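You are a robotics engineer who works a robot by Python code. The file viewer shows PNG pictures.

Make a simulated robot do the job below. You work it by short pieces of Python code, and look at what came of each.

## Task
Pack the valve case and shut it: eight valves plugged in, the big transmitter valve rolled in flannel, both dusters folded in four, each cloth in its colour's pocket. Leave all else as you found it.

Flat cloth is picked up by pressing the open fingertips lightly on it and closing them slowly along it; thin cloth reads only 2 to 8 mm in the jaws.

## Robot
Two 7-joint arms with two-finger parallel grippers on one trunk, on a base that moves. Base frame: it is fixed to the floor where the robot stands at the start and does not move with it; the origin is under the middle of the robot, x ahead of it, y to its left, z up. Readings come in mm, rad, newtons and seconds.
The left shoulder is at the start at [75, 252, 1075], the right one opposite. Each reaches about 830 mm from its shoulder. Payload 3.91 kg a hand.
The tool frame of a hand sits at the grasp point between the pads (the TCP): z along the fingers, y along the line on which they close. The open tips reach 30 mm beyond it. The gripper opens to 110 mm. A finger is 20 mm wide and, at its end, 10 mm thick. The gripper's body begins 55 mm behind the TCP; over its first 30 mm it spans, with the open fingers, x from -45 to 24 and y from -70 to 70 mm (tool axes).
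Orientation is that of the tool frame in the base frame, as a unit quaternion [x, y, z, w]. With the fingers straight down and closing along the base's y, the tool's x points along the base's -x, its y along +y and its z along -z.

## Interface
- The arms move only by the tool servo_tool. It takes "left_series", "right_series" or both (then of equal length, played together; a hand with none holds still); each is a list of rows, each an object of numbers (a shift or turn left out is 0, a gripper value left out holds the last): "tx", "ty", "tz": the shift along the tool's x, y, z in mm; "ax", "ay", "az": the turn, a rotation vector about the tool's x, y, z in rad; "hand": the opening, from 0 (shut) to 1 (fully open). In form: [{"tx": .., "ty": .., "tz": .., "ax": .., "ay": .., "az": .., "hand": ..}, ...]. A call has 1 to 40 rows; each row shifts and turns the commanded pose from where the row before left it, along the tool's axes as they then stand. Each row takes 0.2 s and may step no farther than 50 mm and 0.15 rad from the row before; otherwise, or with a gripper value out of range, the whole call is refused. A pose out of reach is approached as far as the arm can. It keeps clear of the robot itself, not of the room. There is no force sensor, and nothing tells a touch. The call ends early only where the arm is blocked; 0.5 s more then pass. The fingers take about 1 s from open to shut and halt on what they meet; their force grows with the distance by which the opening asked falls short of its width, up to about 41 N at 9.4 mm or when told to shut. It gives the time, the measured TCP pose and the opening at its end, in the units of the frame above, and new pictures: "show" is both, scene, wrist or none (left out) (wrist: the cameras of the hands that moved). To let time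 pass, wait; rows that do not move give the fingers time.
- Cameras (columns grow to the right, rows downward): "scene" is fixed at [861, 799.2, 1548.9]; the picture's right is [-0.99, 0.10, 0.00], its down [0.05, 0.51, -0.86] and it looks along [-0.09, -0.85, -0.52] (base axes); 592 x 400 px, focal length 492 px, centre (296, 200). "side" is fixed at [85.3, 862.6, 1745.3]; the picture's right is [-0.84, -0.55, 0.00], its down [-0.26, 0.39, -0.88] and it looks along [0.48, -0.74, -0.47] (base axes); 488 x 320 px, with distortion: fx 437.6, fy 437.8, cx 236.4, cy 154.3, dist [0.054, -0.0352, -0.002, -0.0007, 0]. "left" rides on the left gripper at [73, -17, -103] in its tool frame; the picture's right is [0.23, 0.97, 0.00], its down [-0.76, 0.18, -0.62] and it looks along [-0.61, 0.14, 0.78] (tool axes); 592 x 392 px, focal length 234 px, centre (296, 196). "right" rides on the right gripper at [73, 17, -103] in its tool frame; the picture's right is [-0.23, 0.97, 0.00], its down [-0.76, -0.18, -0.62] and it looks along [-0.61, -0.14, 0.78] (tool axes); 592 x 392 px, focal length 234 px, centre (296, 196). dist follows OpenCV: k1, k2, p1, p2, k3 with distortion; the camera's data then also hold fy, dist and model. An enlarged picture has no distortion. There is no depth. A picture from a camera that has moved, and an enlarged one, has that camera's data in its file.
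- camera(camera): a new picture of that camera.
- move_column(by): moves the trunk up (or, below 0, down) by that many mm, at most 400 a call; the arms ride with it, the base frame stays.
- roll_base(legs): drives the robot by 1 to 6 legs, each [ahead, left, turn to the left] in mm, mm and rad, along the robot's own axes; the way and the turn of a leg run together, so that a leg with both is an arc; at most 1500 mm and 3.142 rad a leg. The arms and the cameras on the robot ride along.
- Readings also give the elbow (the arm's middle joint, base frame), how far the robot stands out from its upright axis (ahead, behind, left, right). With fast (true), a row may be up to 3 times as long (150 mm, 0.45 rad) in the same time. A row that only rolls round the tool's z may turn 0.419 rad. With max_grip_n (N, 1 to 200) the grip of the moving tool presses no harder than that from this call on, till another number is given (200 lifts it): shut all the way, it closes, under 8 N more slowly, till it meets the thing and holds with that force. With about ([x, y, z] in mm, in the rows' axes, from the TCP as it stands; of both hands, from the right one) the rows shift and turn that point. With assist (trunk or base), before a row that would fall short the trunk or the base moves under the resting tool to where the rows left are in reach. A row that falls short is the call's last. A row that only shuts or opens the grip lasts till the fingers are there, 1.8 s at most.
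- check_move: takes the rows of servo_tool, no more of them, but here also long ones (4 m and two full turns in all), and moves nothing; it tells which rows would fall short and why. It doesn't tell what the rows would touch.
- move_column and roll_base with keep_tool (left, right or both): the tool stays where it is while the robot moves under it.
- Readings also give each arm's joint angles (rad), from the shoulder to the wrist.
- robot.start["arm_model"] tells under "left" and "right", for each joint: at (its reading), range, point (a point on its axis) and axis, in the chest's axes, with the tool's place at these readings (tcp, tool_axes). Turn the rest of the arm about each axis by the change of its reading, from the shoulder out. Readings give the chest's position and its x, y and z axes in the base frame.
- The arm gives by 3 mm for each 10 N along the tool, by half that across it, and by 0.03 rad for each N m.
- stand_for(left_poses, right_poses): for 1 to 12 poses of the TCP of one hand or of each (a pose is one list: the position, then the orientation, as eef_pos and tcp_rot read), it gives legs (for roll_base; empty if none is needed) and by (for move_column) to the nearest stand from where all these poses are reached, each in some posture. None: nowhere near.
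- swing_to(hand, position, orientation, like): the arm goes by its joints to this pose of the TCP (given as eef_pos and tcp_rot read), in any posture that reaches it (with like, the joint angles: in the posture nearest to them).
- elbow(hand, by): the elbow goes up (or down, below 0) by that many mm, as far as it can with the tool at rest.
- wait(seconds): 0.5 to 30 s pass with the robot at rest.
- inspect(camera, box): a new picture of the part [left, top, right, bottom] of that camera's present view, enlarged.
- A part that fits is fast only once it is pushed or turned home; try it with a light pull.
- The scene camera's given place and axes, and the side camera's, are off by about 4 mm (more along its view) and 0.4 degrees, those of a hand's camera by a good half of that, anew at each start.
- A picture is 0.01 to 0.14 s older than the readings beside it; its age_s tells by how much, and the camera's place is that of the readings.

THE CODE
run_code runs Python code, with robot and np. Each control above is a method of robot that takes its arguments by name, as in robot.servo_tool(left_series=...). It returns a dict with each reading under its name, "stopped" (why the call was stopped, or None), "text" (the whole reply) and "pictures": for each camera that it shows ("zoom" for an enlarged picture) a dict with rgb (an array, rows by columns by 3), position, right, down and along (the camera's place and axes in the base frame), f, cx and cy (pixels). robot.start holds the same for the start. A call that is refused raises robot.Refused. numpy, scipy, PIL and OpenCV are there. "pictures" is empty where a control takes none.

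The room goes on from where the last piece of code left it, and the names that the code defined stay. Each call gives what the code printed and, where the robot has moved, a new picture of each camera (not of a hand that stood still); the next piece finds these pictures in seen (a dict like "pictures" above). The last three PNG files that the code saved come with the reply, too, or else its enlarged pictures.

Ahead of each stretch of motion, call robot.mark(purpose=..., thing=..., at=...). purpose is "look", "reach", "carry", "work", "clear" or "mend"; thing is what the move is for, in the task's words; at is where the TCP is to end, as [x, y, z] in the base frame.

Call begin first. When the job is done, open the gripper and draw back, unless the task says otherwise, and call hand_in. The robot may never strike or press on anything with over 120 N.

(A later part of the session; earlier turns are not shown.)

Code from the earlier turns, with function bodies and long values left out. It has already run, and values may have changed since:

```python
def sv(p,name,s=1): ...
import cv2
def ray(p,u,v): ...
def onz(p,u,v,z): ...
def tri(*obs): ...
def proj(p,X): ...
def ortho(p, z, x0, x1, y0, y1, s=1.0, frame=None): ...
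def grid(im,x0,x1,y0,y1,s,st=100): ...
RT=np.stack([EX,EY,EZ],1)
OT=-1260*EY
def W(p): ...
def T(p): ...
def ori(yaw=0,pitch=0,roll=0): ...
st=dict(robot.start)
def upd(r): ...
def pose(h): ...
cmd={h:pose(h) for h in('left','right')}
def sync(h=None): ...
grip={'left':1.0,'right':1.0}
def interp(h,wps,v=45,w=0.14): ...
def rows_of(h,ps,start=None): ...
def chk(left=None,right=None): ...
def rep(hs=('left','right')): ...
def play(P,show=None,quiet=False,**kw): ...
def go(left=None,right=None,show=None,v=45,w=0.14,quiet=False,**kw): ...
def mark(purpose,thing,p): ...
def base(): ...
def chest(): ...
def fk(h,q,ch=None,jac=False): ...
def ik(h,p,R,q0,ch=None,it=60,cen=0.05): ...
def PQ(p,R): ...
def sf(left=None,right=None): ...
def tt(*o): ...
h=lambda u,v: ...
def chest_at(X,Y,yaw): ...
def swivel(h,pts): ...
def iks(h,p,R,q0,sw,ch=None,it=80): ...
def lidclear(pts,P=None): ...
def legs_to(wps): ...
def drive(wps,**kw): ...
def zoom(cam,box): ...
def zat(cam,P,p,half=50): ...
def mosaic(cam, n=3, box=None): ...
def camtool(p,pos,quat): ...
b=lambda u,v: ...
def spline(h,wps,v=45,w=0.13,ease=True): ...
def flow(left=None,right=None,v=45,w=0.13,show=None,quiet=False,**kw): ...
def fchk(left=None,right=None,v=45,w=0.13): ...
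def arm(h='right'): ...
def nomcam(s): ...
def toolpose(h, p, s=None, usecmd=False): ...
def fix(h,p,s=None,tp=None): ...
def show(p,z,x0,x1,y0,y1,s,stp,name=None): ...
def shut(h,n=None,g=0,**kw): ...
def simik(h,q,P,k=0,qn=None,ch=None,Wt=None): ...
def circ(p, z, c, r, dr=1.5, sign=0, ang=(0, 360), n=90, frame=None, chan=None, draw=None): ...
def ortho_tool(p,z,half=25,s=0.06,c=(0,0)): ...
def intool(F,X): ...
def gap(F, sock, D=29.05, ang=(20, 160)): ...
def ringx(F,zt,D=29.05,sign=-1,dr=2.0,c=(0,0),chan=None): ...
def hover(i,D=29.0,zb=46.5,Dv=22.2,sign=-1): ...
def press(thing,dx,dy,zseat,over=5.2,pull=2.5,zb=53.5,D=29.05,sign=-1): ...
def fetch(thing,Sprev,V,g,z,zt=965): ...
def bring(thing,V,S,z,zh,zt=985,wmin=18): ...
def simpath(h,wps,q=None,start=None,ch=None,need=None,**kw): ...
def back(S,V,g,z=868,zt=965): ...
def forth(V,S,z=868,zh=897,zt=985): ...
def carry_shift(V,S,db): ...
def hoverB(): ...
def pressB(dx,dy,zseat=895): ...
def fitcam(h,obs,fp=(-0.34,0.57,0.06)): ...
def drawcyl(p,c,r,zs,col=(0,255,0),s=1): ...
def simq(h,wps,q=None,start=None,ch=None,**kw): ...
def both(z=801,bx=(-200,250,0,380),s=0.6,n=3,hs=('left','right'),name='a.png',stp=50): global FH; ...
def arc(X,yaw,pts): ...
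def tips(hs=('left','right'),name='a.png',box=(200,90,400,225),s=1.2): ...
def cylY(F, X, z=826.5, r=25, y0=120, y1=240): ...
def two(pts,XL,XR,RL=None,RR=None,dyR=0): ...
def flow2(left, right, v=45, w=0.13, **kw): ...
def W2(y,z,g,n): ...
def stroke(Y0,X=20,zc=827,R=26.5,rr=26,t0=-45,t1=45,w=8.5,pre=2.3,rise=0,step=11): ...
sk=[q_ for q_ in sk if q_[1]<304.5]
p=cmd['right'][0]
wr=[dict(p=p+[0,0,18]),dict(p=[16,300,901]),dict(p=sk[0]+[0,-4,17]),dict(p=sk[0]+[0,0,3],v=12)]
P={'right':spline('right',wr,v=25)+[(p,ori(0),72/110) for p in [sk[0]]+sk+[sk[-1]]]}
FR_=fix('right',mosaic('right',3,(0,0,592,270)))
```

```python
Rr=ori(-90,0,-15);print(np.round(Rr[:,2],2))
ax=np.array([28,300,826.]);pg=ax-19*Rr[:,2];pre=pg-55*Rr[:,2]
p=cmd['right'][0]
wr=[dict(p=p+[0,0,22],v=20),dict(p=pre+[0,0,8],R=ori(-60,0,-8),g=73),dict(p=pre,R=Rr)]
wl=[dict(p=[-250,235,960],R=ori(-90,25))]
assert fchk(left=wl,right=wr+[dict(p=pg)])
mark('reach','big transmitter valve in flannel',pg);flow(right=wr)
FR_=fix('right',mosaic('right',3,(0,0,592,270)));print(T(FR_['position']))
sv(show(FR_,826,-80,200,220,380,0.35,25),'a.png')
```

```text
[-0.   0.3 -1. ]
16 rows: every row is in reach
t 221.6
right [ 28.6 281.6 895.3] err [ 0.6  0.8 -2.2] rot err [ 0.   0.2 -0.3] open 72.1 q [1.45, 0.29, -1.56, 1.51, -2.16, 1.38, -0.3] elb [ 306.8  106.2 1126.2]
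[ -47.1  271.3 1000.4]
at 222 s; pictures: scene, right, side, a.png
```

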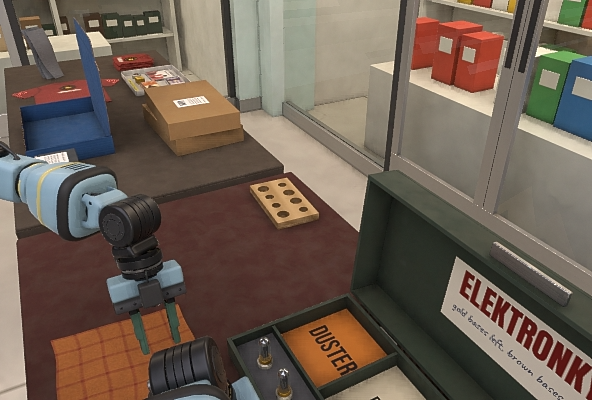

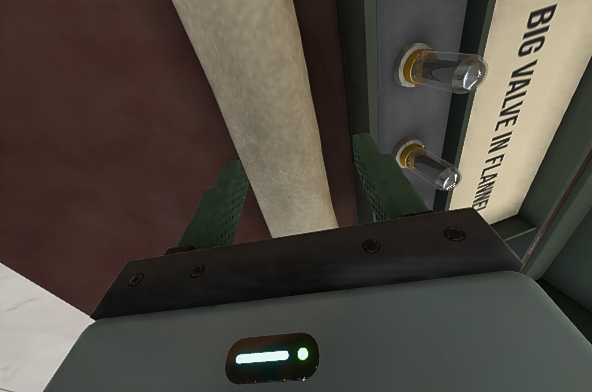

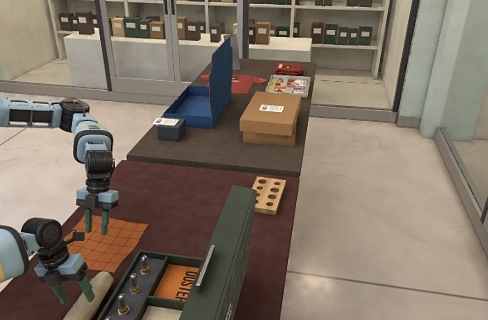

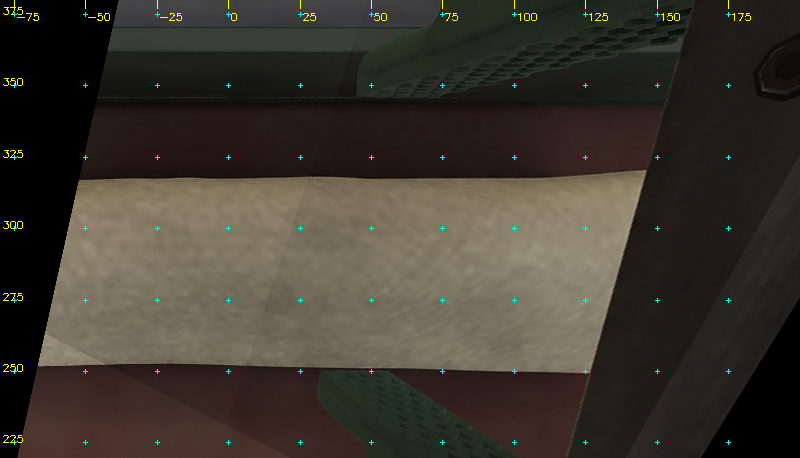

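```python
Rr=ori(-90,0,-10);d_=Rr[:,2];n_=Rr[:,1];print(np.round(n_,2))
def tc(Y,off,t,z=826): return np.array([28,Y,z])+off*n_+(t-30)*d_
wr=[dict(p=tc(284,1,-25),R=Rr,g=74),dict(p=tc(284,2,18),v=15,g=73)]
P=spline('right',wr,v=25)
for s in np.linspace(0,1,6)[1:]:
    P.append((tc(284+19*s,2+2.5*s,18-8*s),Rr,(73-9*s)/110))
P.append(P[-1]);play({'right':P})
sv(zoom('left',[250,100,400,200]),'b.png',1.3)
FR_=fix('right',mosaic('right',3,(0,0,592,270)));print(T(FR_['position']));sv(show(FR_,826,-80,200,240,380,0.4,25),'a.png')
```

```text
[-0.   1.   0.2]
t 224.4
right [ 26.7 304.2 844.5] err [-1.3  0.3 -2. ] rot err [-0.3  0.1  0. ] open 64.2 q [1.39, 0.2, -1.56, 1.24, -2.09, 1.3, -0.47] elb [ 275.9  103.  1102.4]
[-48.3 303.1 950.5]
at 225 s; pictures: scene, right, side, b.png, a.png
```

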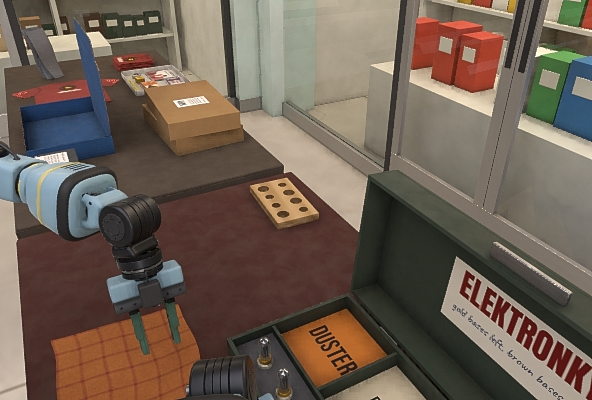

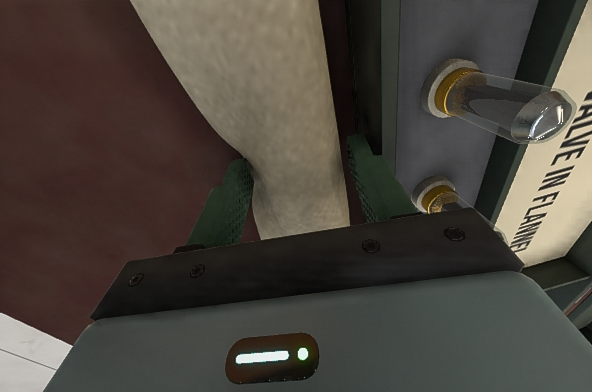

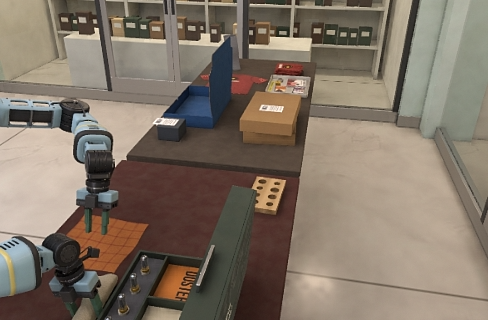

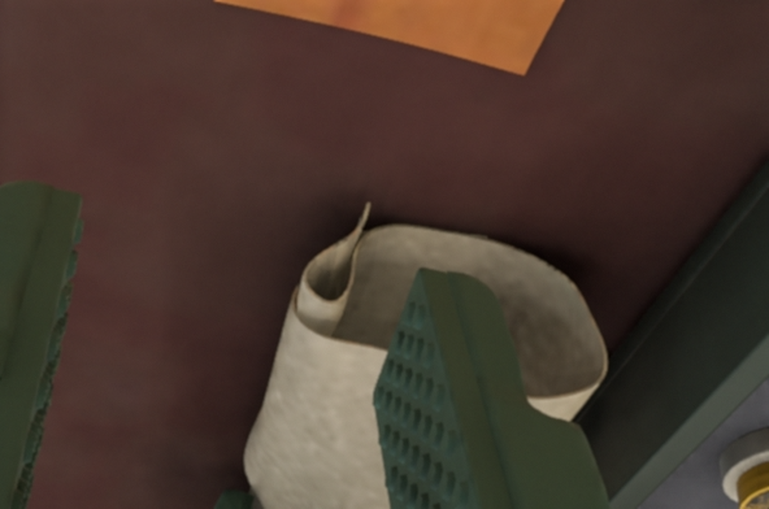

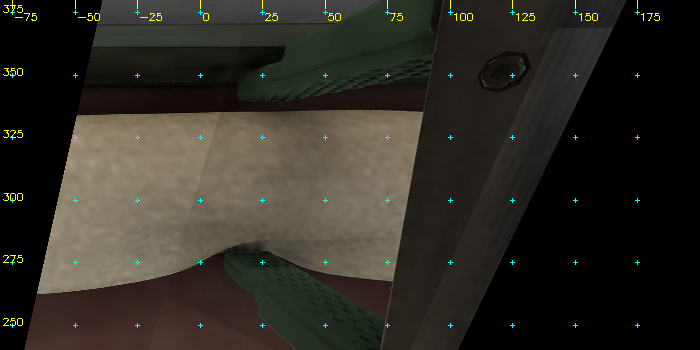

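```python
go(right=[dict(p=tc(303,1.5,12),g=56,n=2)],quiet=True)
shut('right',22);assert st['right_opening']>45
p=cmd['right'][0]
wr=[dict(p=p+[0,-6,25],v=15),dict(p=[60,320,930],v=30),dict(p=[118,385,985],R=ori(-90,0,-8))]
assert fchk(right=wr)
mark('carry','big transmitter valve in flannel',[124,510,860]);flow(right=wr,v=35)
sv(zoom('side',[0,240,120,320]),'a.png',1.5);sv(zoom('left',[200,170,400,300]),'b.png',1)
```

```text
t 226.3 right opening 51.7 None
8 rows: every row is in reach
t 228.6
right [119.4 386.  983.4] err [ 1.4  1.  -1.6] rot err [ 0.1 -0.1  0.1] open 51.7 q [1.62, 0.31, -1.43, 1.1, -1.87, 1.46, -0.79] elb [ 312.6  120.4 1180. ]
at 229 s; pictures: scene, right, side, a.png, b.png
```

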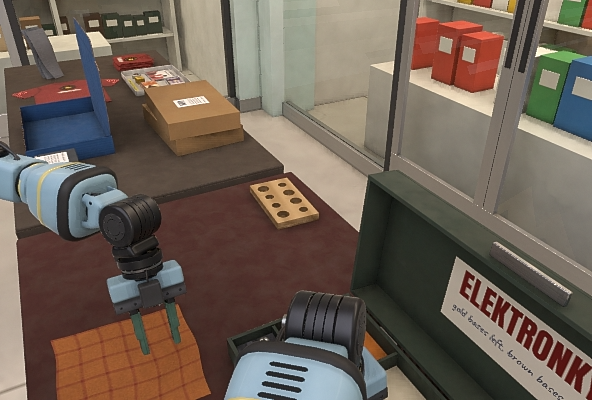

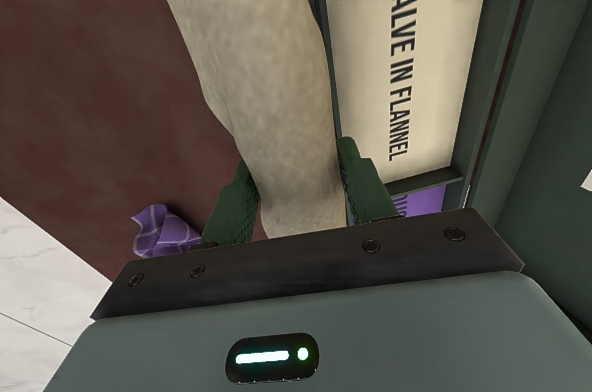

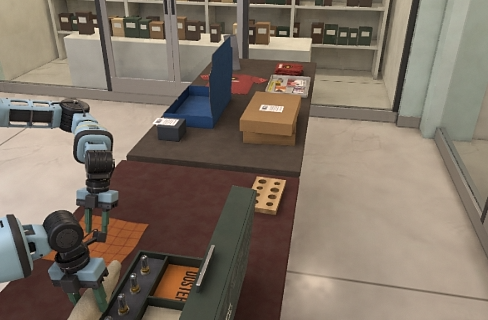

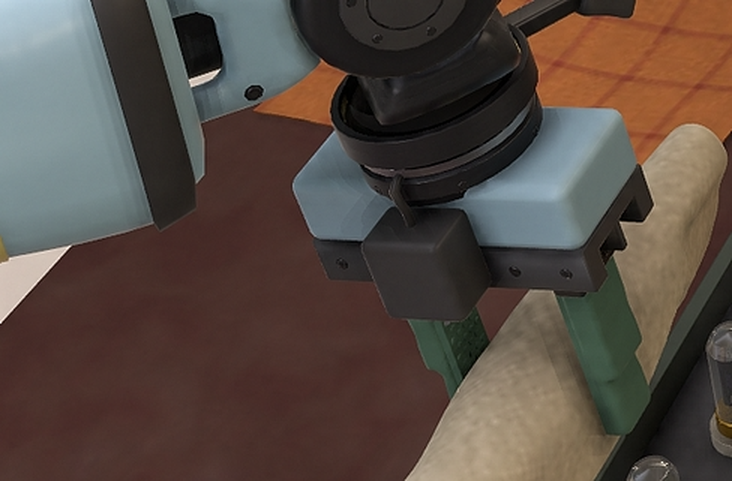

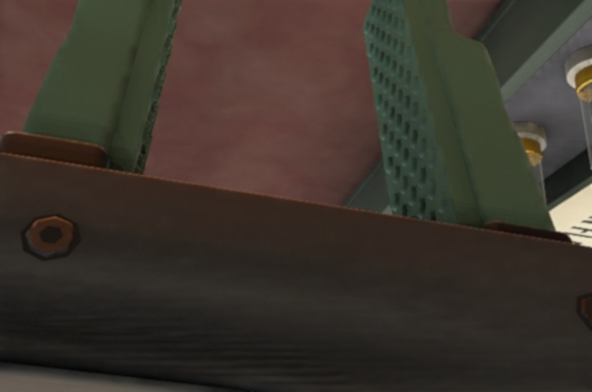

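```python
wl=[dict(p=[-215,330,985],R=ori(-90,52))]
assert fchk(left=wl);mark('look','big transmitter valve in flannel',[-215,330,985]);flow(left=wl)
sv(zat('left',[-10,388,955],robot.camera(camera='left')['pictures']['left'],55),'a.png',1.4)
```

```text
6 rows: every row is in reach
t 230.7
left [-213.8  329.5  985.2] err [ 1.2 -0.5  0.2] rot err [-0.  -0.2 -0.1] open 40.0 q [1.32, 0.74, -1.15, 1.24, 2.09, -1.2, -1.33] elb [-468.3   41.  1122.4]
at 231 s; pictures: scene, left, side, a.png
```

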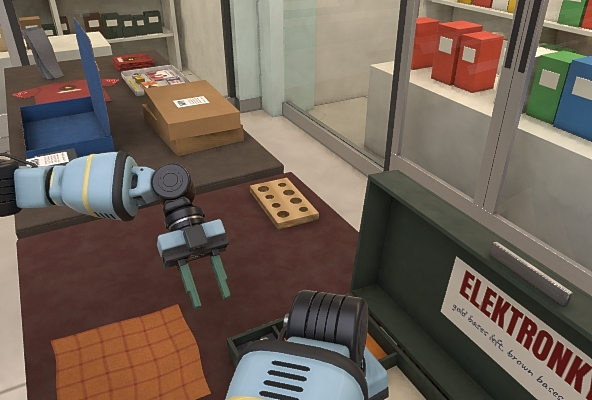

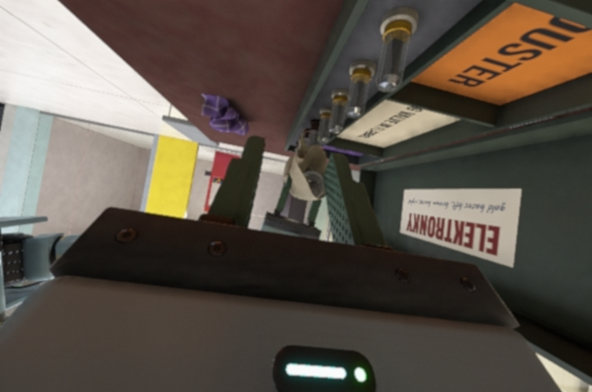

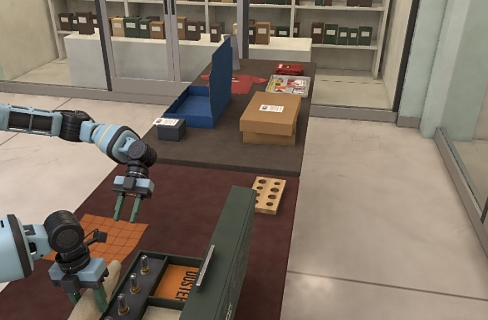

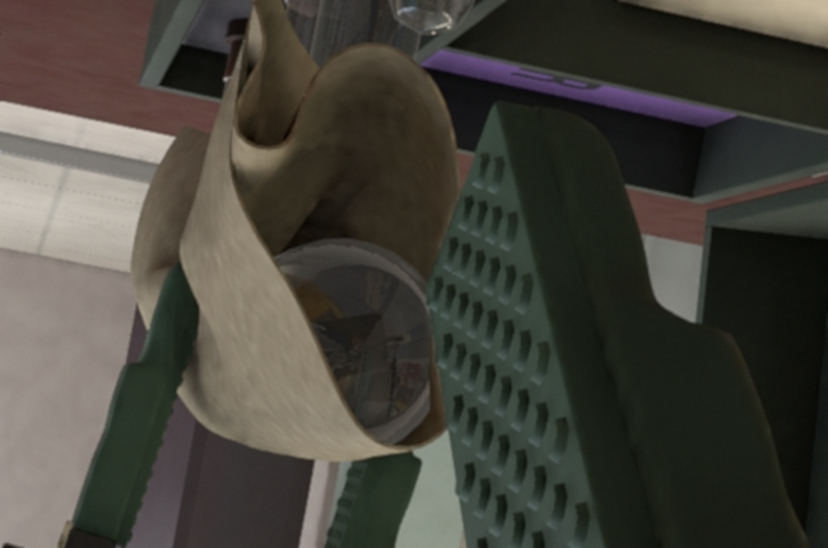

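```python
def front(p,X,y0,y1,z0,z1,s,stp=25):
    a=np.arange(y0,y1,s);b=np.arange(z1,z0,-s);A,B=np.meshgrid(a,b)
    P=np.stack([np.full_like(A,X),A,B],-1).reshape(-1,3);uv=proj(p,OT+P@RT.T).reshape(A.shape+(2,)).astype(np.float32)
    return grid(cv2.remap(p['rgb'],uv[...,0]-.5,uv[...,1]-.5,cv2.INTER_CUBIC),y0,y1,z0,z1,s,stp)
FLe=fix('left',mosaic('left',6,(260,110,356,230)));print(T(FLe['position']))
sv(np.clip(np.hstack([front(FLe,-5,330,440,870,1020,0.2),front(FLe,120,345,455,870,1020,0.2)])*1.4,0,255).astype(np.uint8),'a.png')
```

```text
[-337.3  312.1  990. ]
at 231 s; pictures: a.png
```

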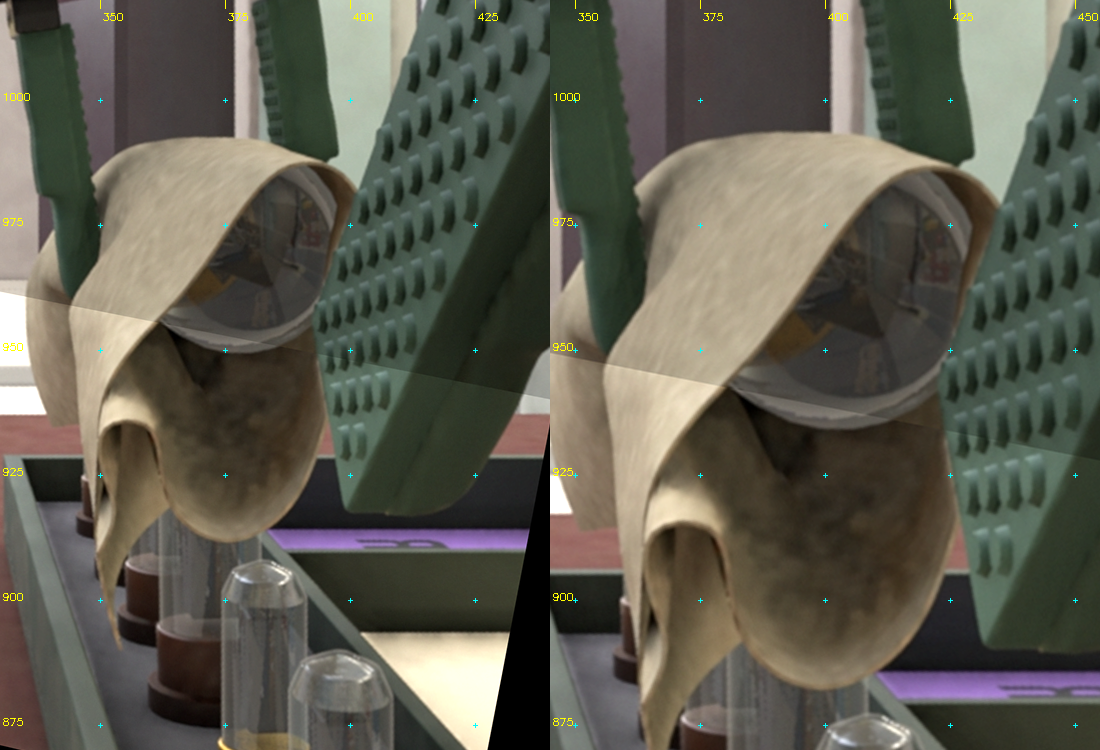

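```python
mark('carry','big transmitter valve in flannel',[124,505,861])
p=cmd['right'][0];go(right=[dict(p=p+[4,0,24],n=2)],quiet=True)
b=base();r=drive([(b[0],-78,0)]);rep()
Rr=ori(-90,0,-8);d_=Rr[:,2]
def ax2(Y,z,R=None): R=Rr if R is None else R;return np.array([124,Y,z])-16.5*R[:,2]
wr=[dict(p=ax2(570,950),R=Rr),dict(p=ax2(573,900))]
assert fchk(right=wr+[dict(p=ax2(505,842))]);flow(right=wr,v=25)
FLe=fix('left',mosaic('left',4,(200,30,400,230)));print(T(FLe['position']))
sv(np.clip(front(FLe,-5,450,640,790,960,0.22)*1.4,0,255).astype(np.uint8),'a.png')
```

```text
t 237.5 base [-11.  -81.2   0. ] stopped None out [660.0, 280.0, 532.0, 402.0]
left [-214.7  473.4  983.8] err [0. 0. 0.] rot err [0. 0. 0.] open 40.0 q [1.31, 0.74, -1.15, 1.25, 2.09, -1.2, -1.32] elb [-471.7  183.8 1124.5]
right [ 121.1  530.9 1006.8] err [0. 0. 0.] rot err [0. 0. 0.] open 51.7 q [1.65, 0.32, -1.42, 1.11, -1.84, 1.5, -0.8] elb [ 316.9  265.3 1191.6]
6 rows: every row is in reach
t 239.0
right [124.7 570.  918. ] err [ 0.7 -0.7  1.7] rot err [-0.  -0.1  0.2] open 51.7 q [1.55, 0.12, -1.45, 0.65, -1.87, 1.31, -1.03] elb [ 250.7  269.7 1157.2]
[-338.6  455.5  989.3]
at 239 s; pictures: scene, right, left, side, a.png
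```

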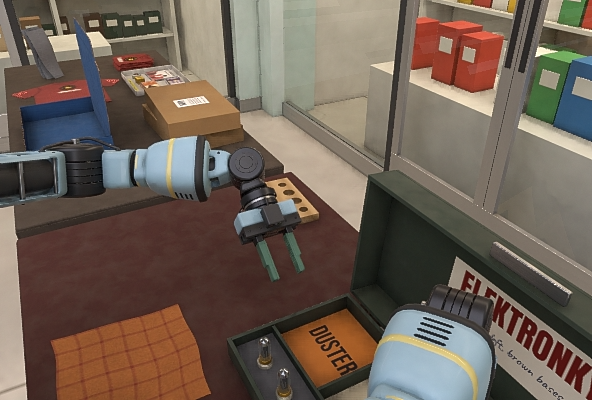

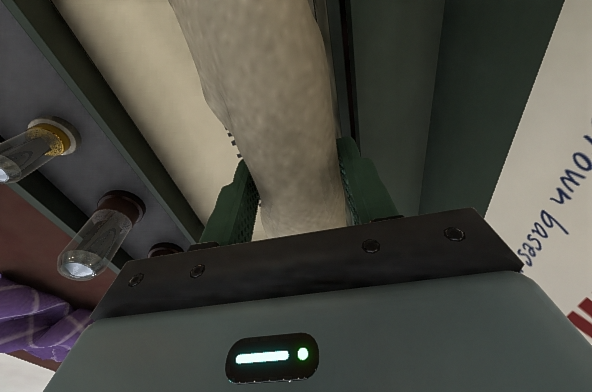

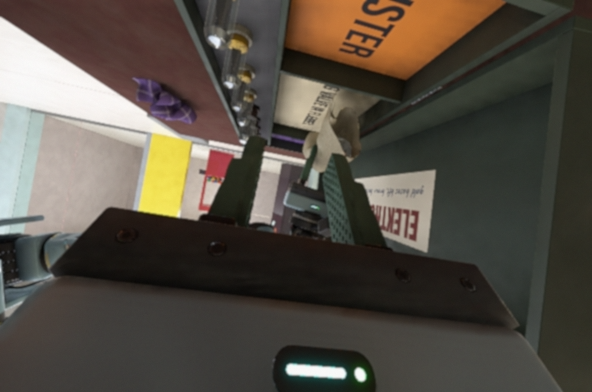

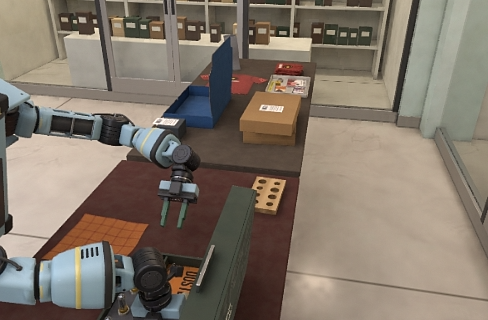

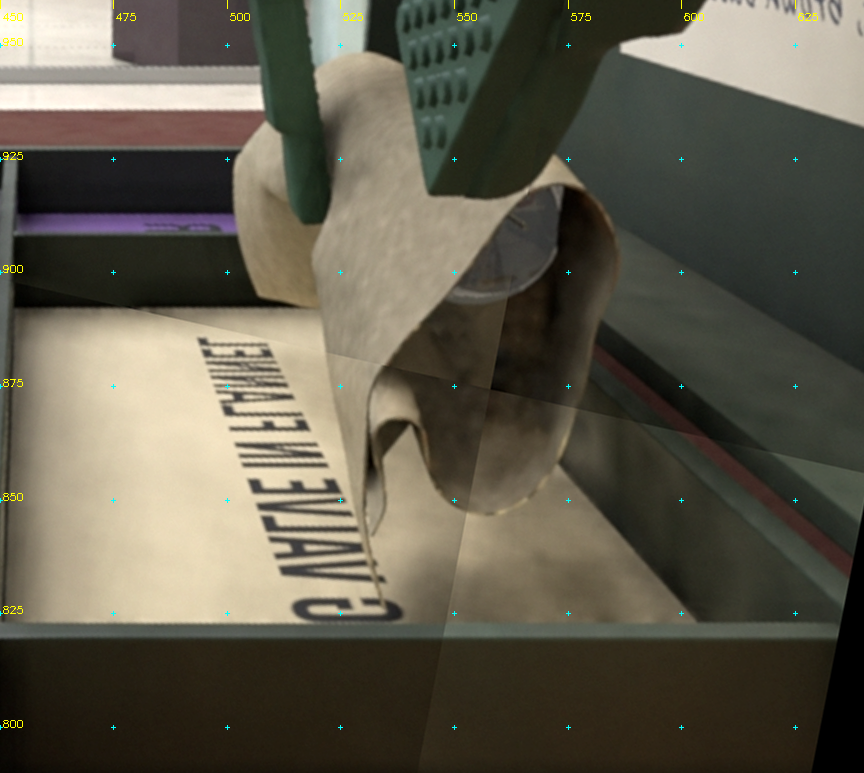

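```python
wr=[dict(p=ax2(570,889)),dict(p=ax2(553,871)),dict(p=ax2(534,854)),dict(p=ax2(524,841))]
flow(right=wr,v=10)
FLe=fix('left',mosaic('left',4,(200,30,400,230)))
sv(np.clip(front(FLe,-5,450,640,790,930,0.22)*1.4,0,255).astype(np.uint8),'a.png')
```

```text
t 241.5
right [124.2 521.9 857.9] err [0.2 0.2 0.6] rot err [-0.  -0.1  0.3] open 51.7 q [1.44, 0.26, -1.5, 0.96, -1.94, 1.25, -0.83] elb [ 294.1  252.1 1120.5]
at 242 s; pictures: scene, right, side, a.png
```

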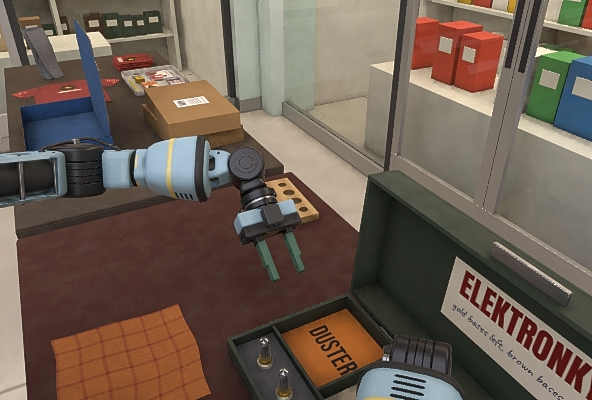

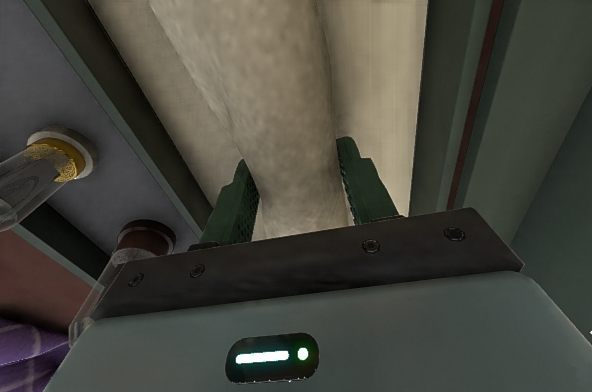

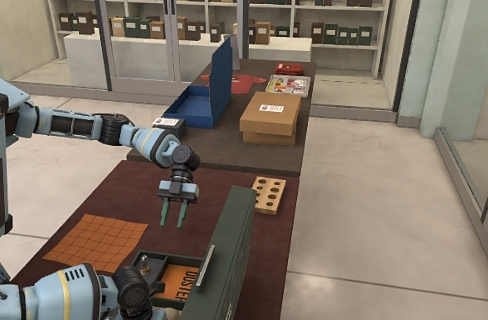

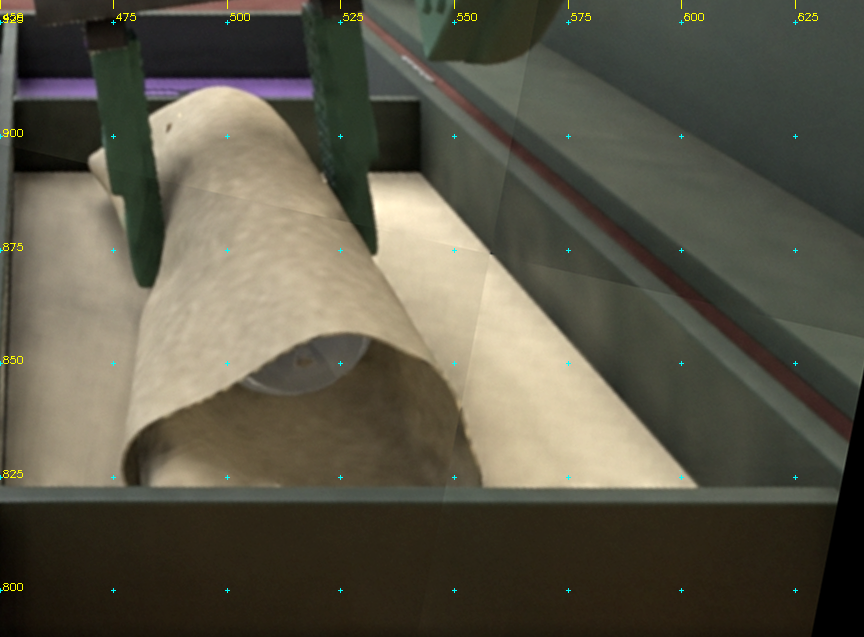

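```python
go(right=[dict(p=ax2(524,838.5),n=2)])
```

```text
t 242.3
right [124.7 521.1 855.1] err [ 0.7 -0.6  0.3] rot err [-0.  -0.1  0.2] open 51.7 q [1.44, 0.26, -1.5, 0.96, -1.94, 1.24, -0.83] elb [ 297.5  249.6 1123.9]
at 242 s; pictures: scene, side
```

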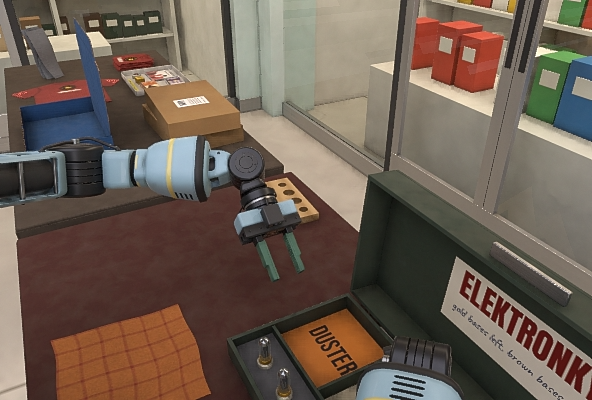

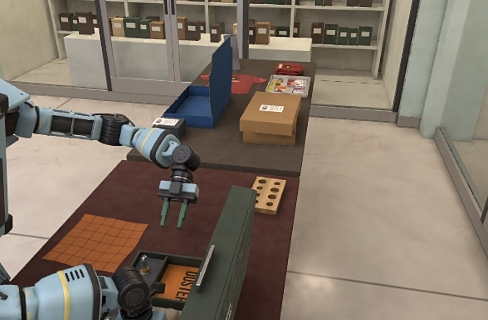

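```python
go(right=[dict(p=ax2(524,835.5),n=2)])
```

```text
t 243.1
right [123.3 519.8 853.7] err [-0.7 -1.9  1.9] rot err [ 0.1 -0.1  0.3] open 51.7 q [1.43, 0.26, -1.5, 0.96, -1.95, 1.24, -0.83] elb [ 295.   250.6 1117.2]
at 243 s; pictures: scene, side
```

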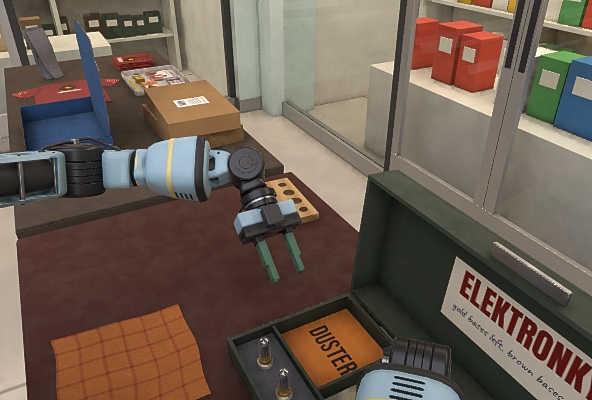

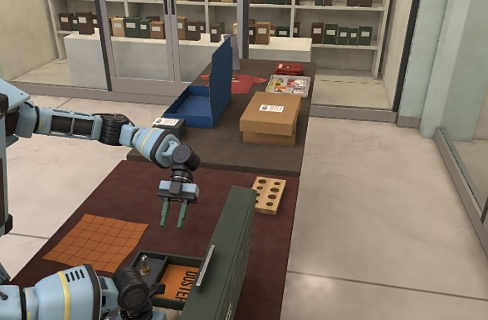

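```python
p=cmd['right'][0];mark('clear','big transmitter valve in flannel',[124,480,1010])
P=interp('right',[dict(p=p+[0,0,1.5],g=58,n=2),dict(g=82,n=4)])
c0,g0=cmd['right'],grip['right'];cmd['right']=P[-1][:2];grip['right']=P[-1][2]
P+=spline('right',[dict(p=p-55*d_,v=25),dict(p=[100,470,1010],R=ori(-90))]);cmd['right'],grip['right']=c0,g0
play({'right':P})
FLe=fix('left',mosaic('left',4,(200,30,400,230)))
sv(np.clip(front(FLe,-5,450,640,790,930,0.25)*1.4,0,255).astype(np.uint8),'a.png')
FR_=fix('right',mosaic('right',3,(0,0,592,270)));sv(show(FR_,835,-60,320,430,650,0.4,25),'b.png')
sv(zoom('scene',[330,340,430,400]),'c.png',1.3)
```

```text
t 247.0
right [  98.6  467.4 1008.9] err [-1.4 -2.6 -1.1] rot err [-0.1 -0.1  0.3] open 81.5 q [1.64, 0.36, -1.41, 1.31, -1.74, 1.63, -0.64] elb [ 325.9  259.9 1187.5]
at 247 s; pictures: scene, right, side, a.png, b.png, c.png
```

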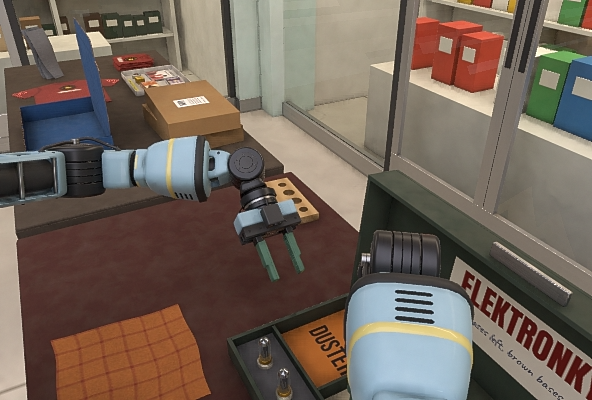

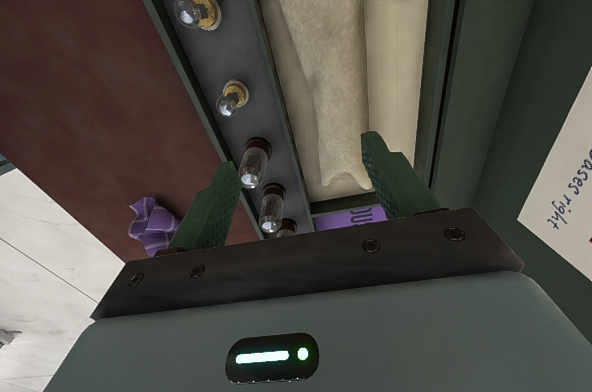

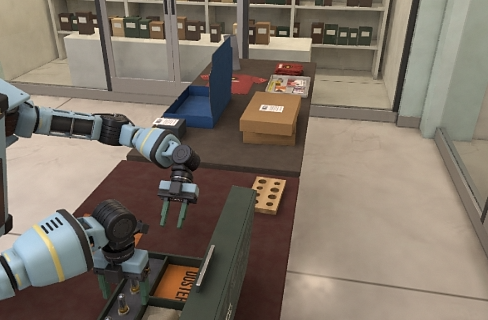

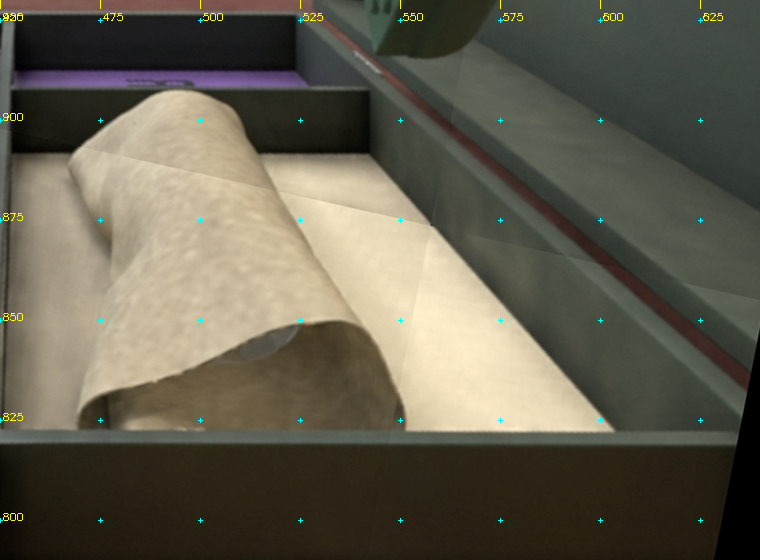

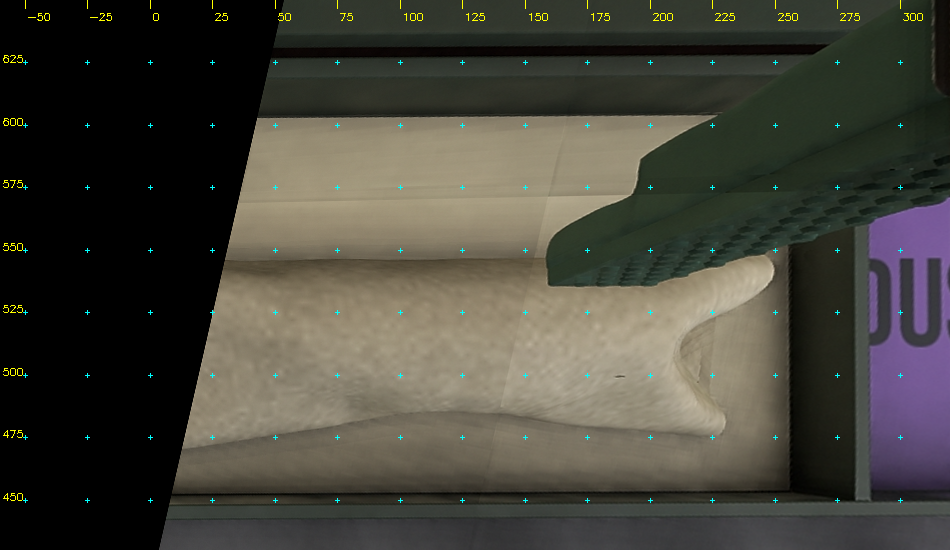

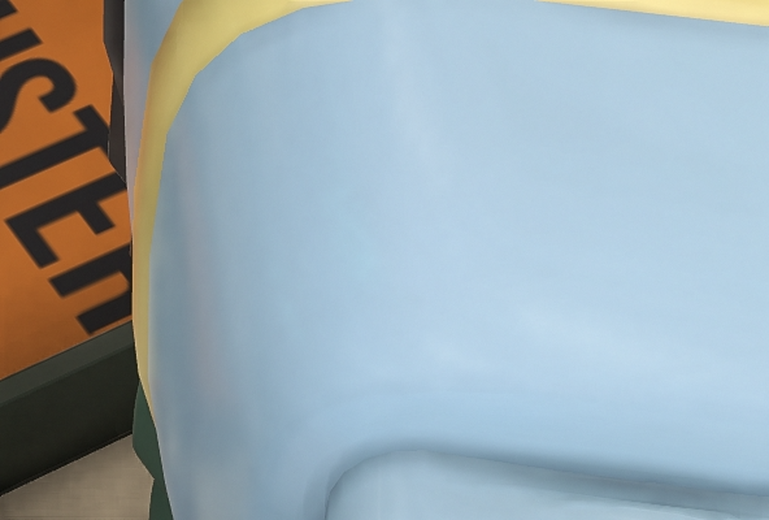

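```python
mark('reach','orange duster',[-190,171,870])
r=drive([(-280,-190,0)])
PL=np.array([-371,180.5]);PR=np.array([-190,170.8]);Ro=ori(-93)
wl=[dict(p=[-400,230,930],R=ori(-92,12),g=40),dict(p=[*PL,868],R=Ro,g=40)]
wr=[dict(p=[-185,230,950],R=Ro,g=55),dict(p=[*PR,868],g=40)]
assert fchk(left=wl,right=wr);flow(left=wl,right=wr)
both(801,(-450,-120,20,340),0.45)
sv(zoom('scene',[20,270,240,400]),'b.png')
```

```text
t 249.8 base [-283.6 -189.1   -0. ] stopped None out [608.0, 280.0, 534.0, 412.0]
9 rows: every row is in reach
t 252.1
left [-371.3  181.9  868.4] err [-0.3  1.4  0.4] rot err [ 0.1  0.1 -0.1] open 40.0 q [1.42, 0.5, -1.68, 1.9, 1.16, -1.41, -0.17] elb [-666.8  119.4 1119. ]
right [-189.5  172.6  867.8] err [ 0.5  1.8 -0.2] rot err [0.  0.  0.1] open 40.5 q [1.33, 0.52, -1.59, 1.93, -2.04, 1.48, -0.08] elb [ 111.3  105.7 1097.9]
at 252 s; pictures: scene, right, left, side, a.png, b.png
```

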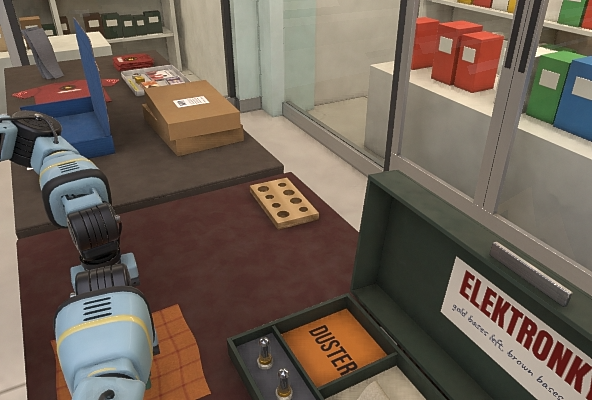

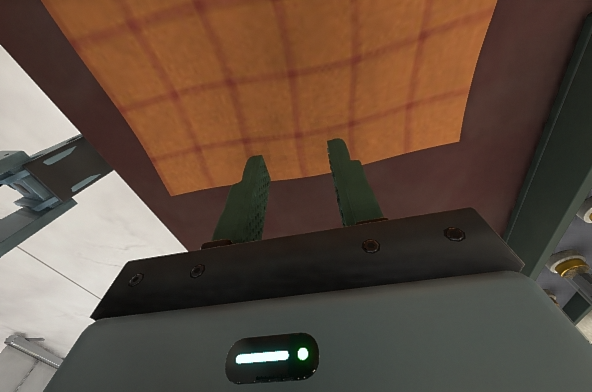

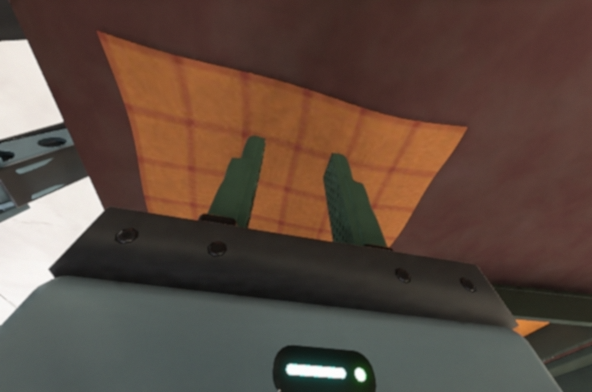

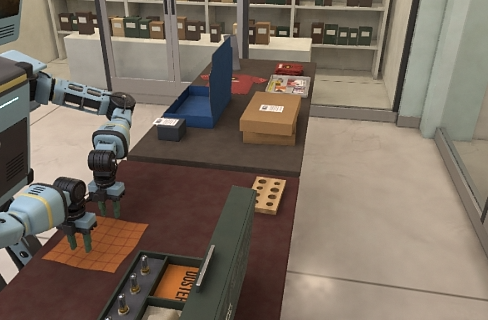

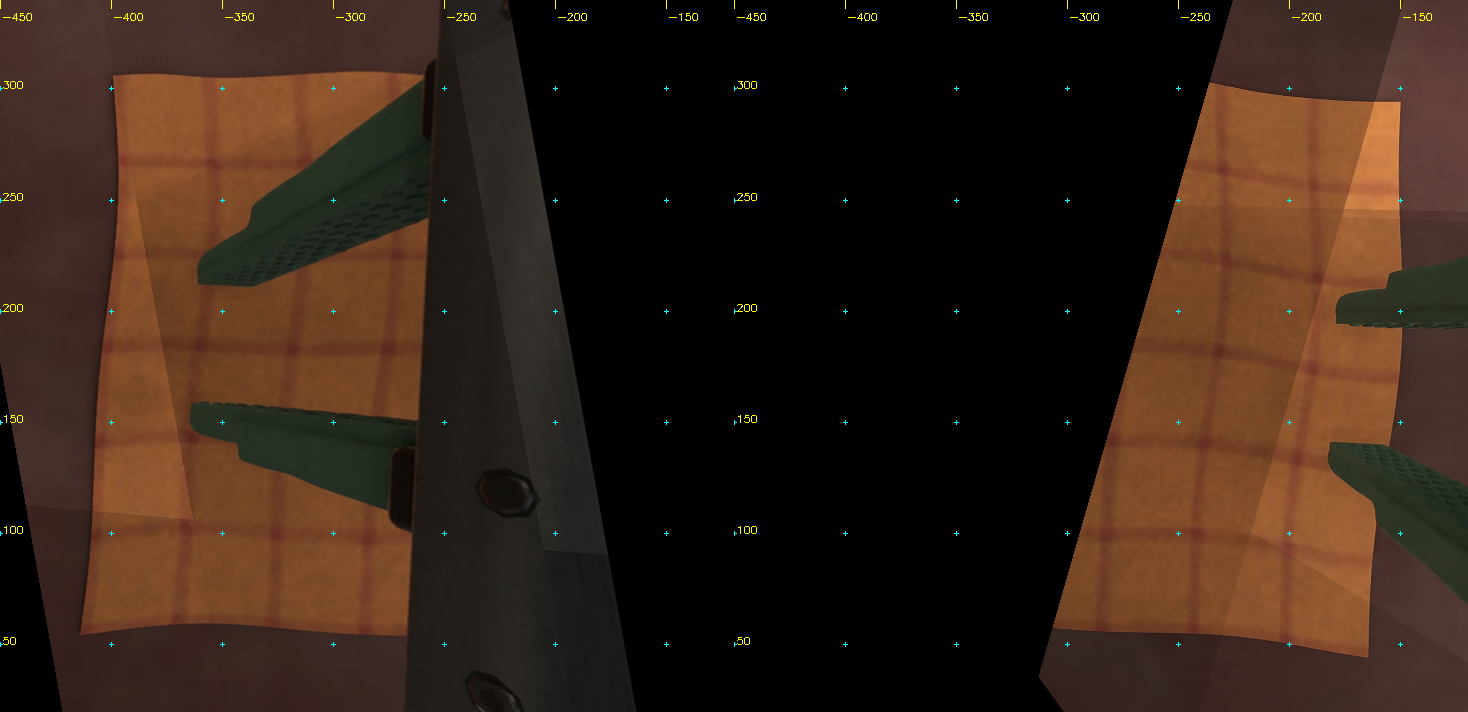

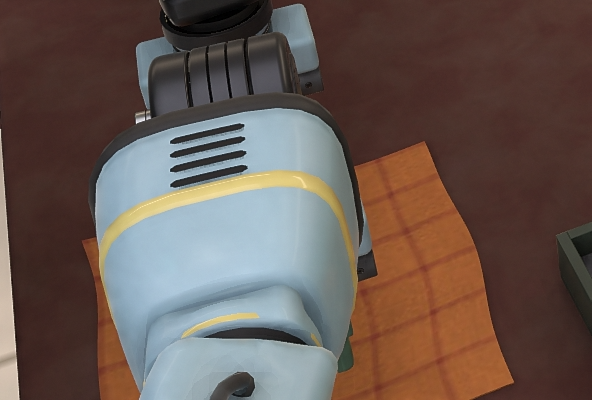

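```python
def pinch(zc,hs,pre=2.2,n=8,**kw):
    a={}
    for h in hs:
        p=cmd[h][0];P=spline(h,[dict(p=[p[0],p[1],zc+4],v=20),dict(p=[p[0],p[1],zc-pre],v=5)])
        g=grip[h];P+=[P[-1]]+[(P[-1][0],P[-1][1],g*(1-(i+1)/n)) for i in range(n)];P+=[P[-1]];a[h]=P
    return play(a,**kw)
mark('work','orange duster',[-190,171,829])
pinch(830.8,('left','right'))
assert min(st['left_opening'],st['right_opening'])>0.8
wl=[dict(p=[PL[0],PL[1]+8,870],v=22),dict(p=[PL[0]+5,PL[1]+100,958])];wr=[dict(p=[PR[0],PR[1]+8,870],v=22),dict(p=[PR[0]+5,PR[1]+100,958])]
wl=[dict(p=[PL[0],PL[1],880],v=25),dict(p=[PL[0]+3,PL[1]+60,962])];wr=[dict(p=[PR[0],PR[1],880],v=25),dict(p=[PR[0]+3,PR[1]+60,962])]
mark('work','orange duster',wr[-1]['p']);flow2(wl,wr,v=30)
sv(zoom('scene',[40,230,240,365]),'a.png',1.3);sv(zoom('side',[40,180,190,280]),'b.png',1.5);tips(name='c.png',box=(120,0,500,250),s=1)
```

```text
t 256.5
left [-368.4  182.3  830.7] err [2.6 1.8 2.1] rot err [ 0.3  0.2 -0.1] open 0.1 q [1.38, 0.47, -1.73, 1.82, 1.1, -1.34, -0.19] elb [-658.1  117.4 1102.5]
right [-188.7  173.4  831.1] err [1.3 2.6 2.5] rot err [0.  0.  0.1] open 0.0 q [1.28, 0.5, -1.62, 1.86, -2.1, 1.42, -0.11] elb [ 104.4  100.8 1079.9]
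Traceback (most recent call last):
  File "code85", line 10, in <module>
    assert min(st['left_opening'],st['right_opening'])>0.8
           ^^^^^^^^^^^^^^^^^^^^^^^^^^^^^^^^^^^^^^^^^^^^^^^
AssertionError
at 257 s; pictures: scene, right, left, side
```

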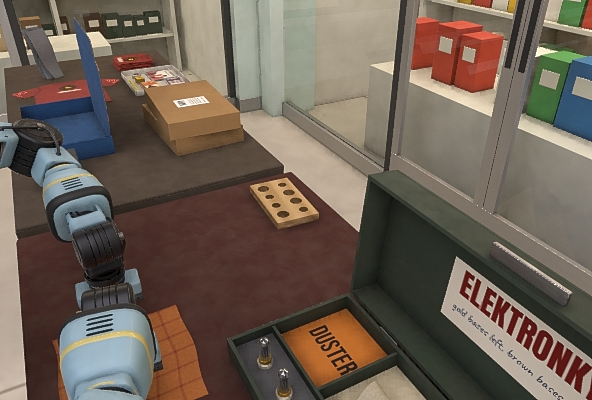

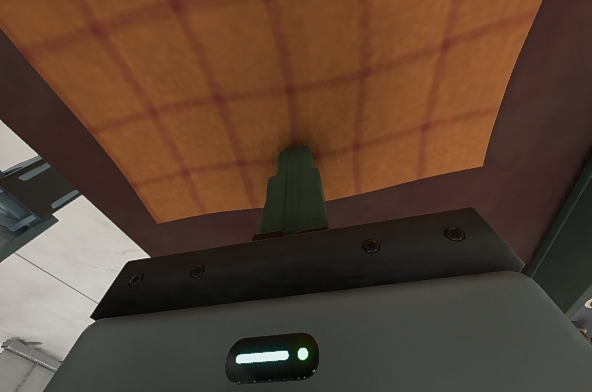

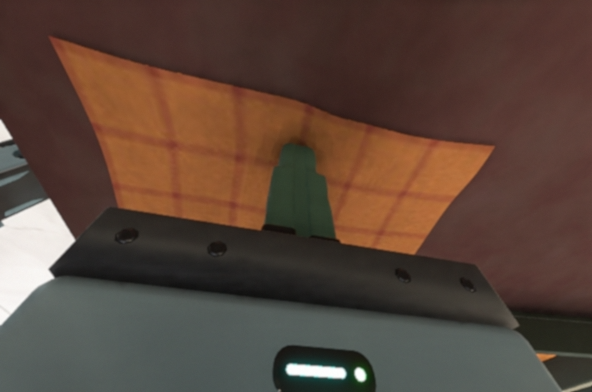

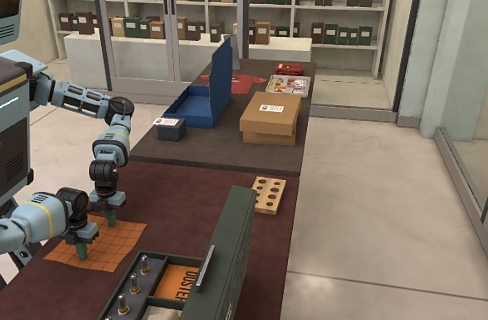

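```python
mark('mend','orange duster',[-190,171,829])
def W3(z,g,n): return dict(left=[dict(p=[PL[0]-1.5,PL[1],z],g=g,n=n)],right=[dict(p=[PR[0],PR[1],z],g=g,n=n)])
def seqgo(seq,f=W3,**kw): return go(left=[f(*s)['left'][0] for s in seq],right=[f(*s)['right'][0] for s in seq],**kw)
seqgo([(839,0,2),(839,78,4),(834,78,1),(827.3,78,3),(827.3,78,1),(827.3,54,7)])
tips(box=(170,60,430,232))
```

```text
t 261.2
left [-371.9  180.9  830.6] err [0.6 0.4 3.3] rot err [ 0.1  0.1 -0.4] open 54.4 q [1.37, 0.48, -1.73, 1.83, 1.1, -1.34, -0.2] elb [-660.1  115.8 1104.7]
right [-188.6  173.1  831.1] err [1.4 2.3 3.8] rot err [-0.1 -0.1  0.2] open 54.4 q [1.28, 0.5, -1.62, 1.86, -2.1, 1.42, -0.11] elb [ 106.    98.8 1080.2]
at 261 s; pictures: scene, right, left, side, a.png
```

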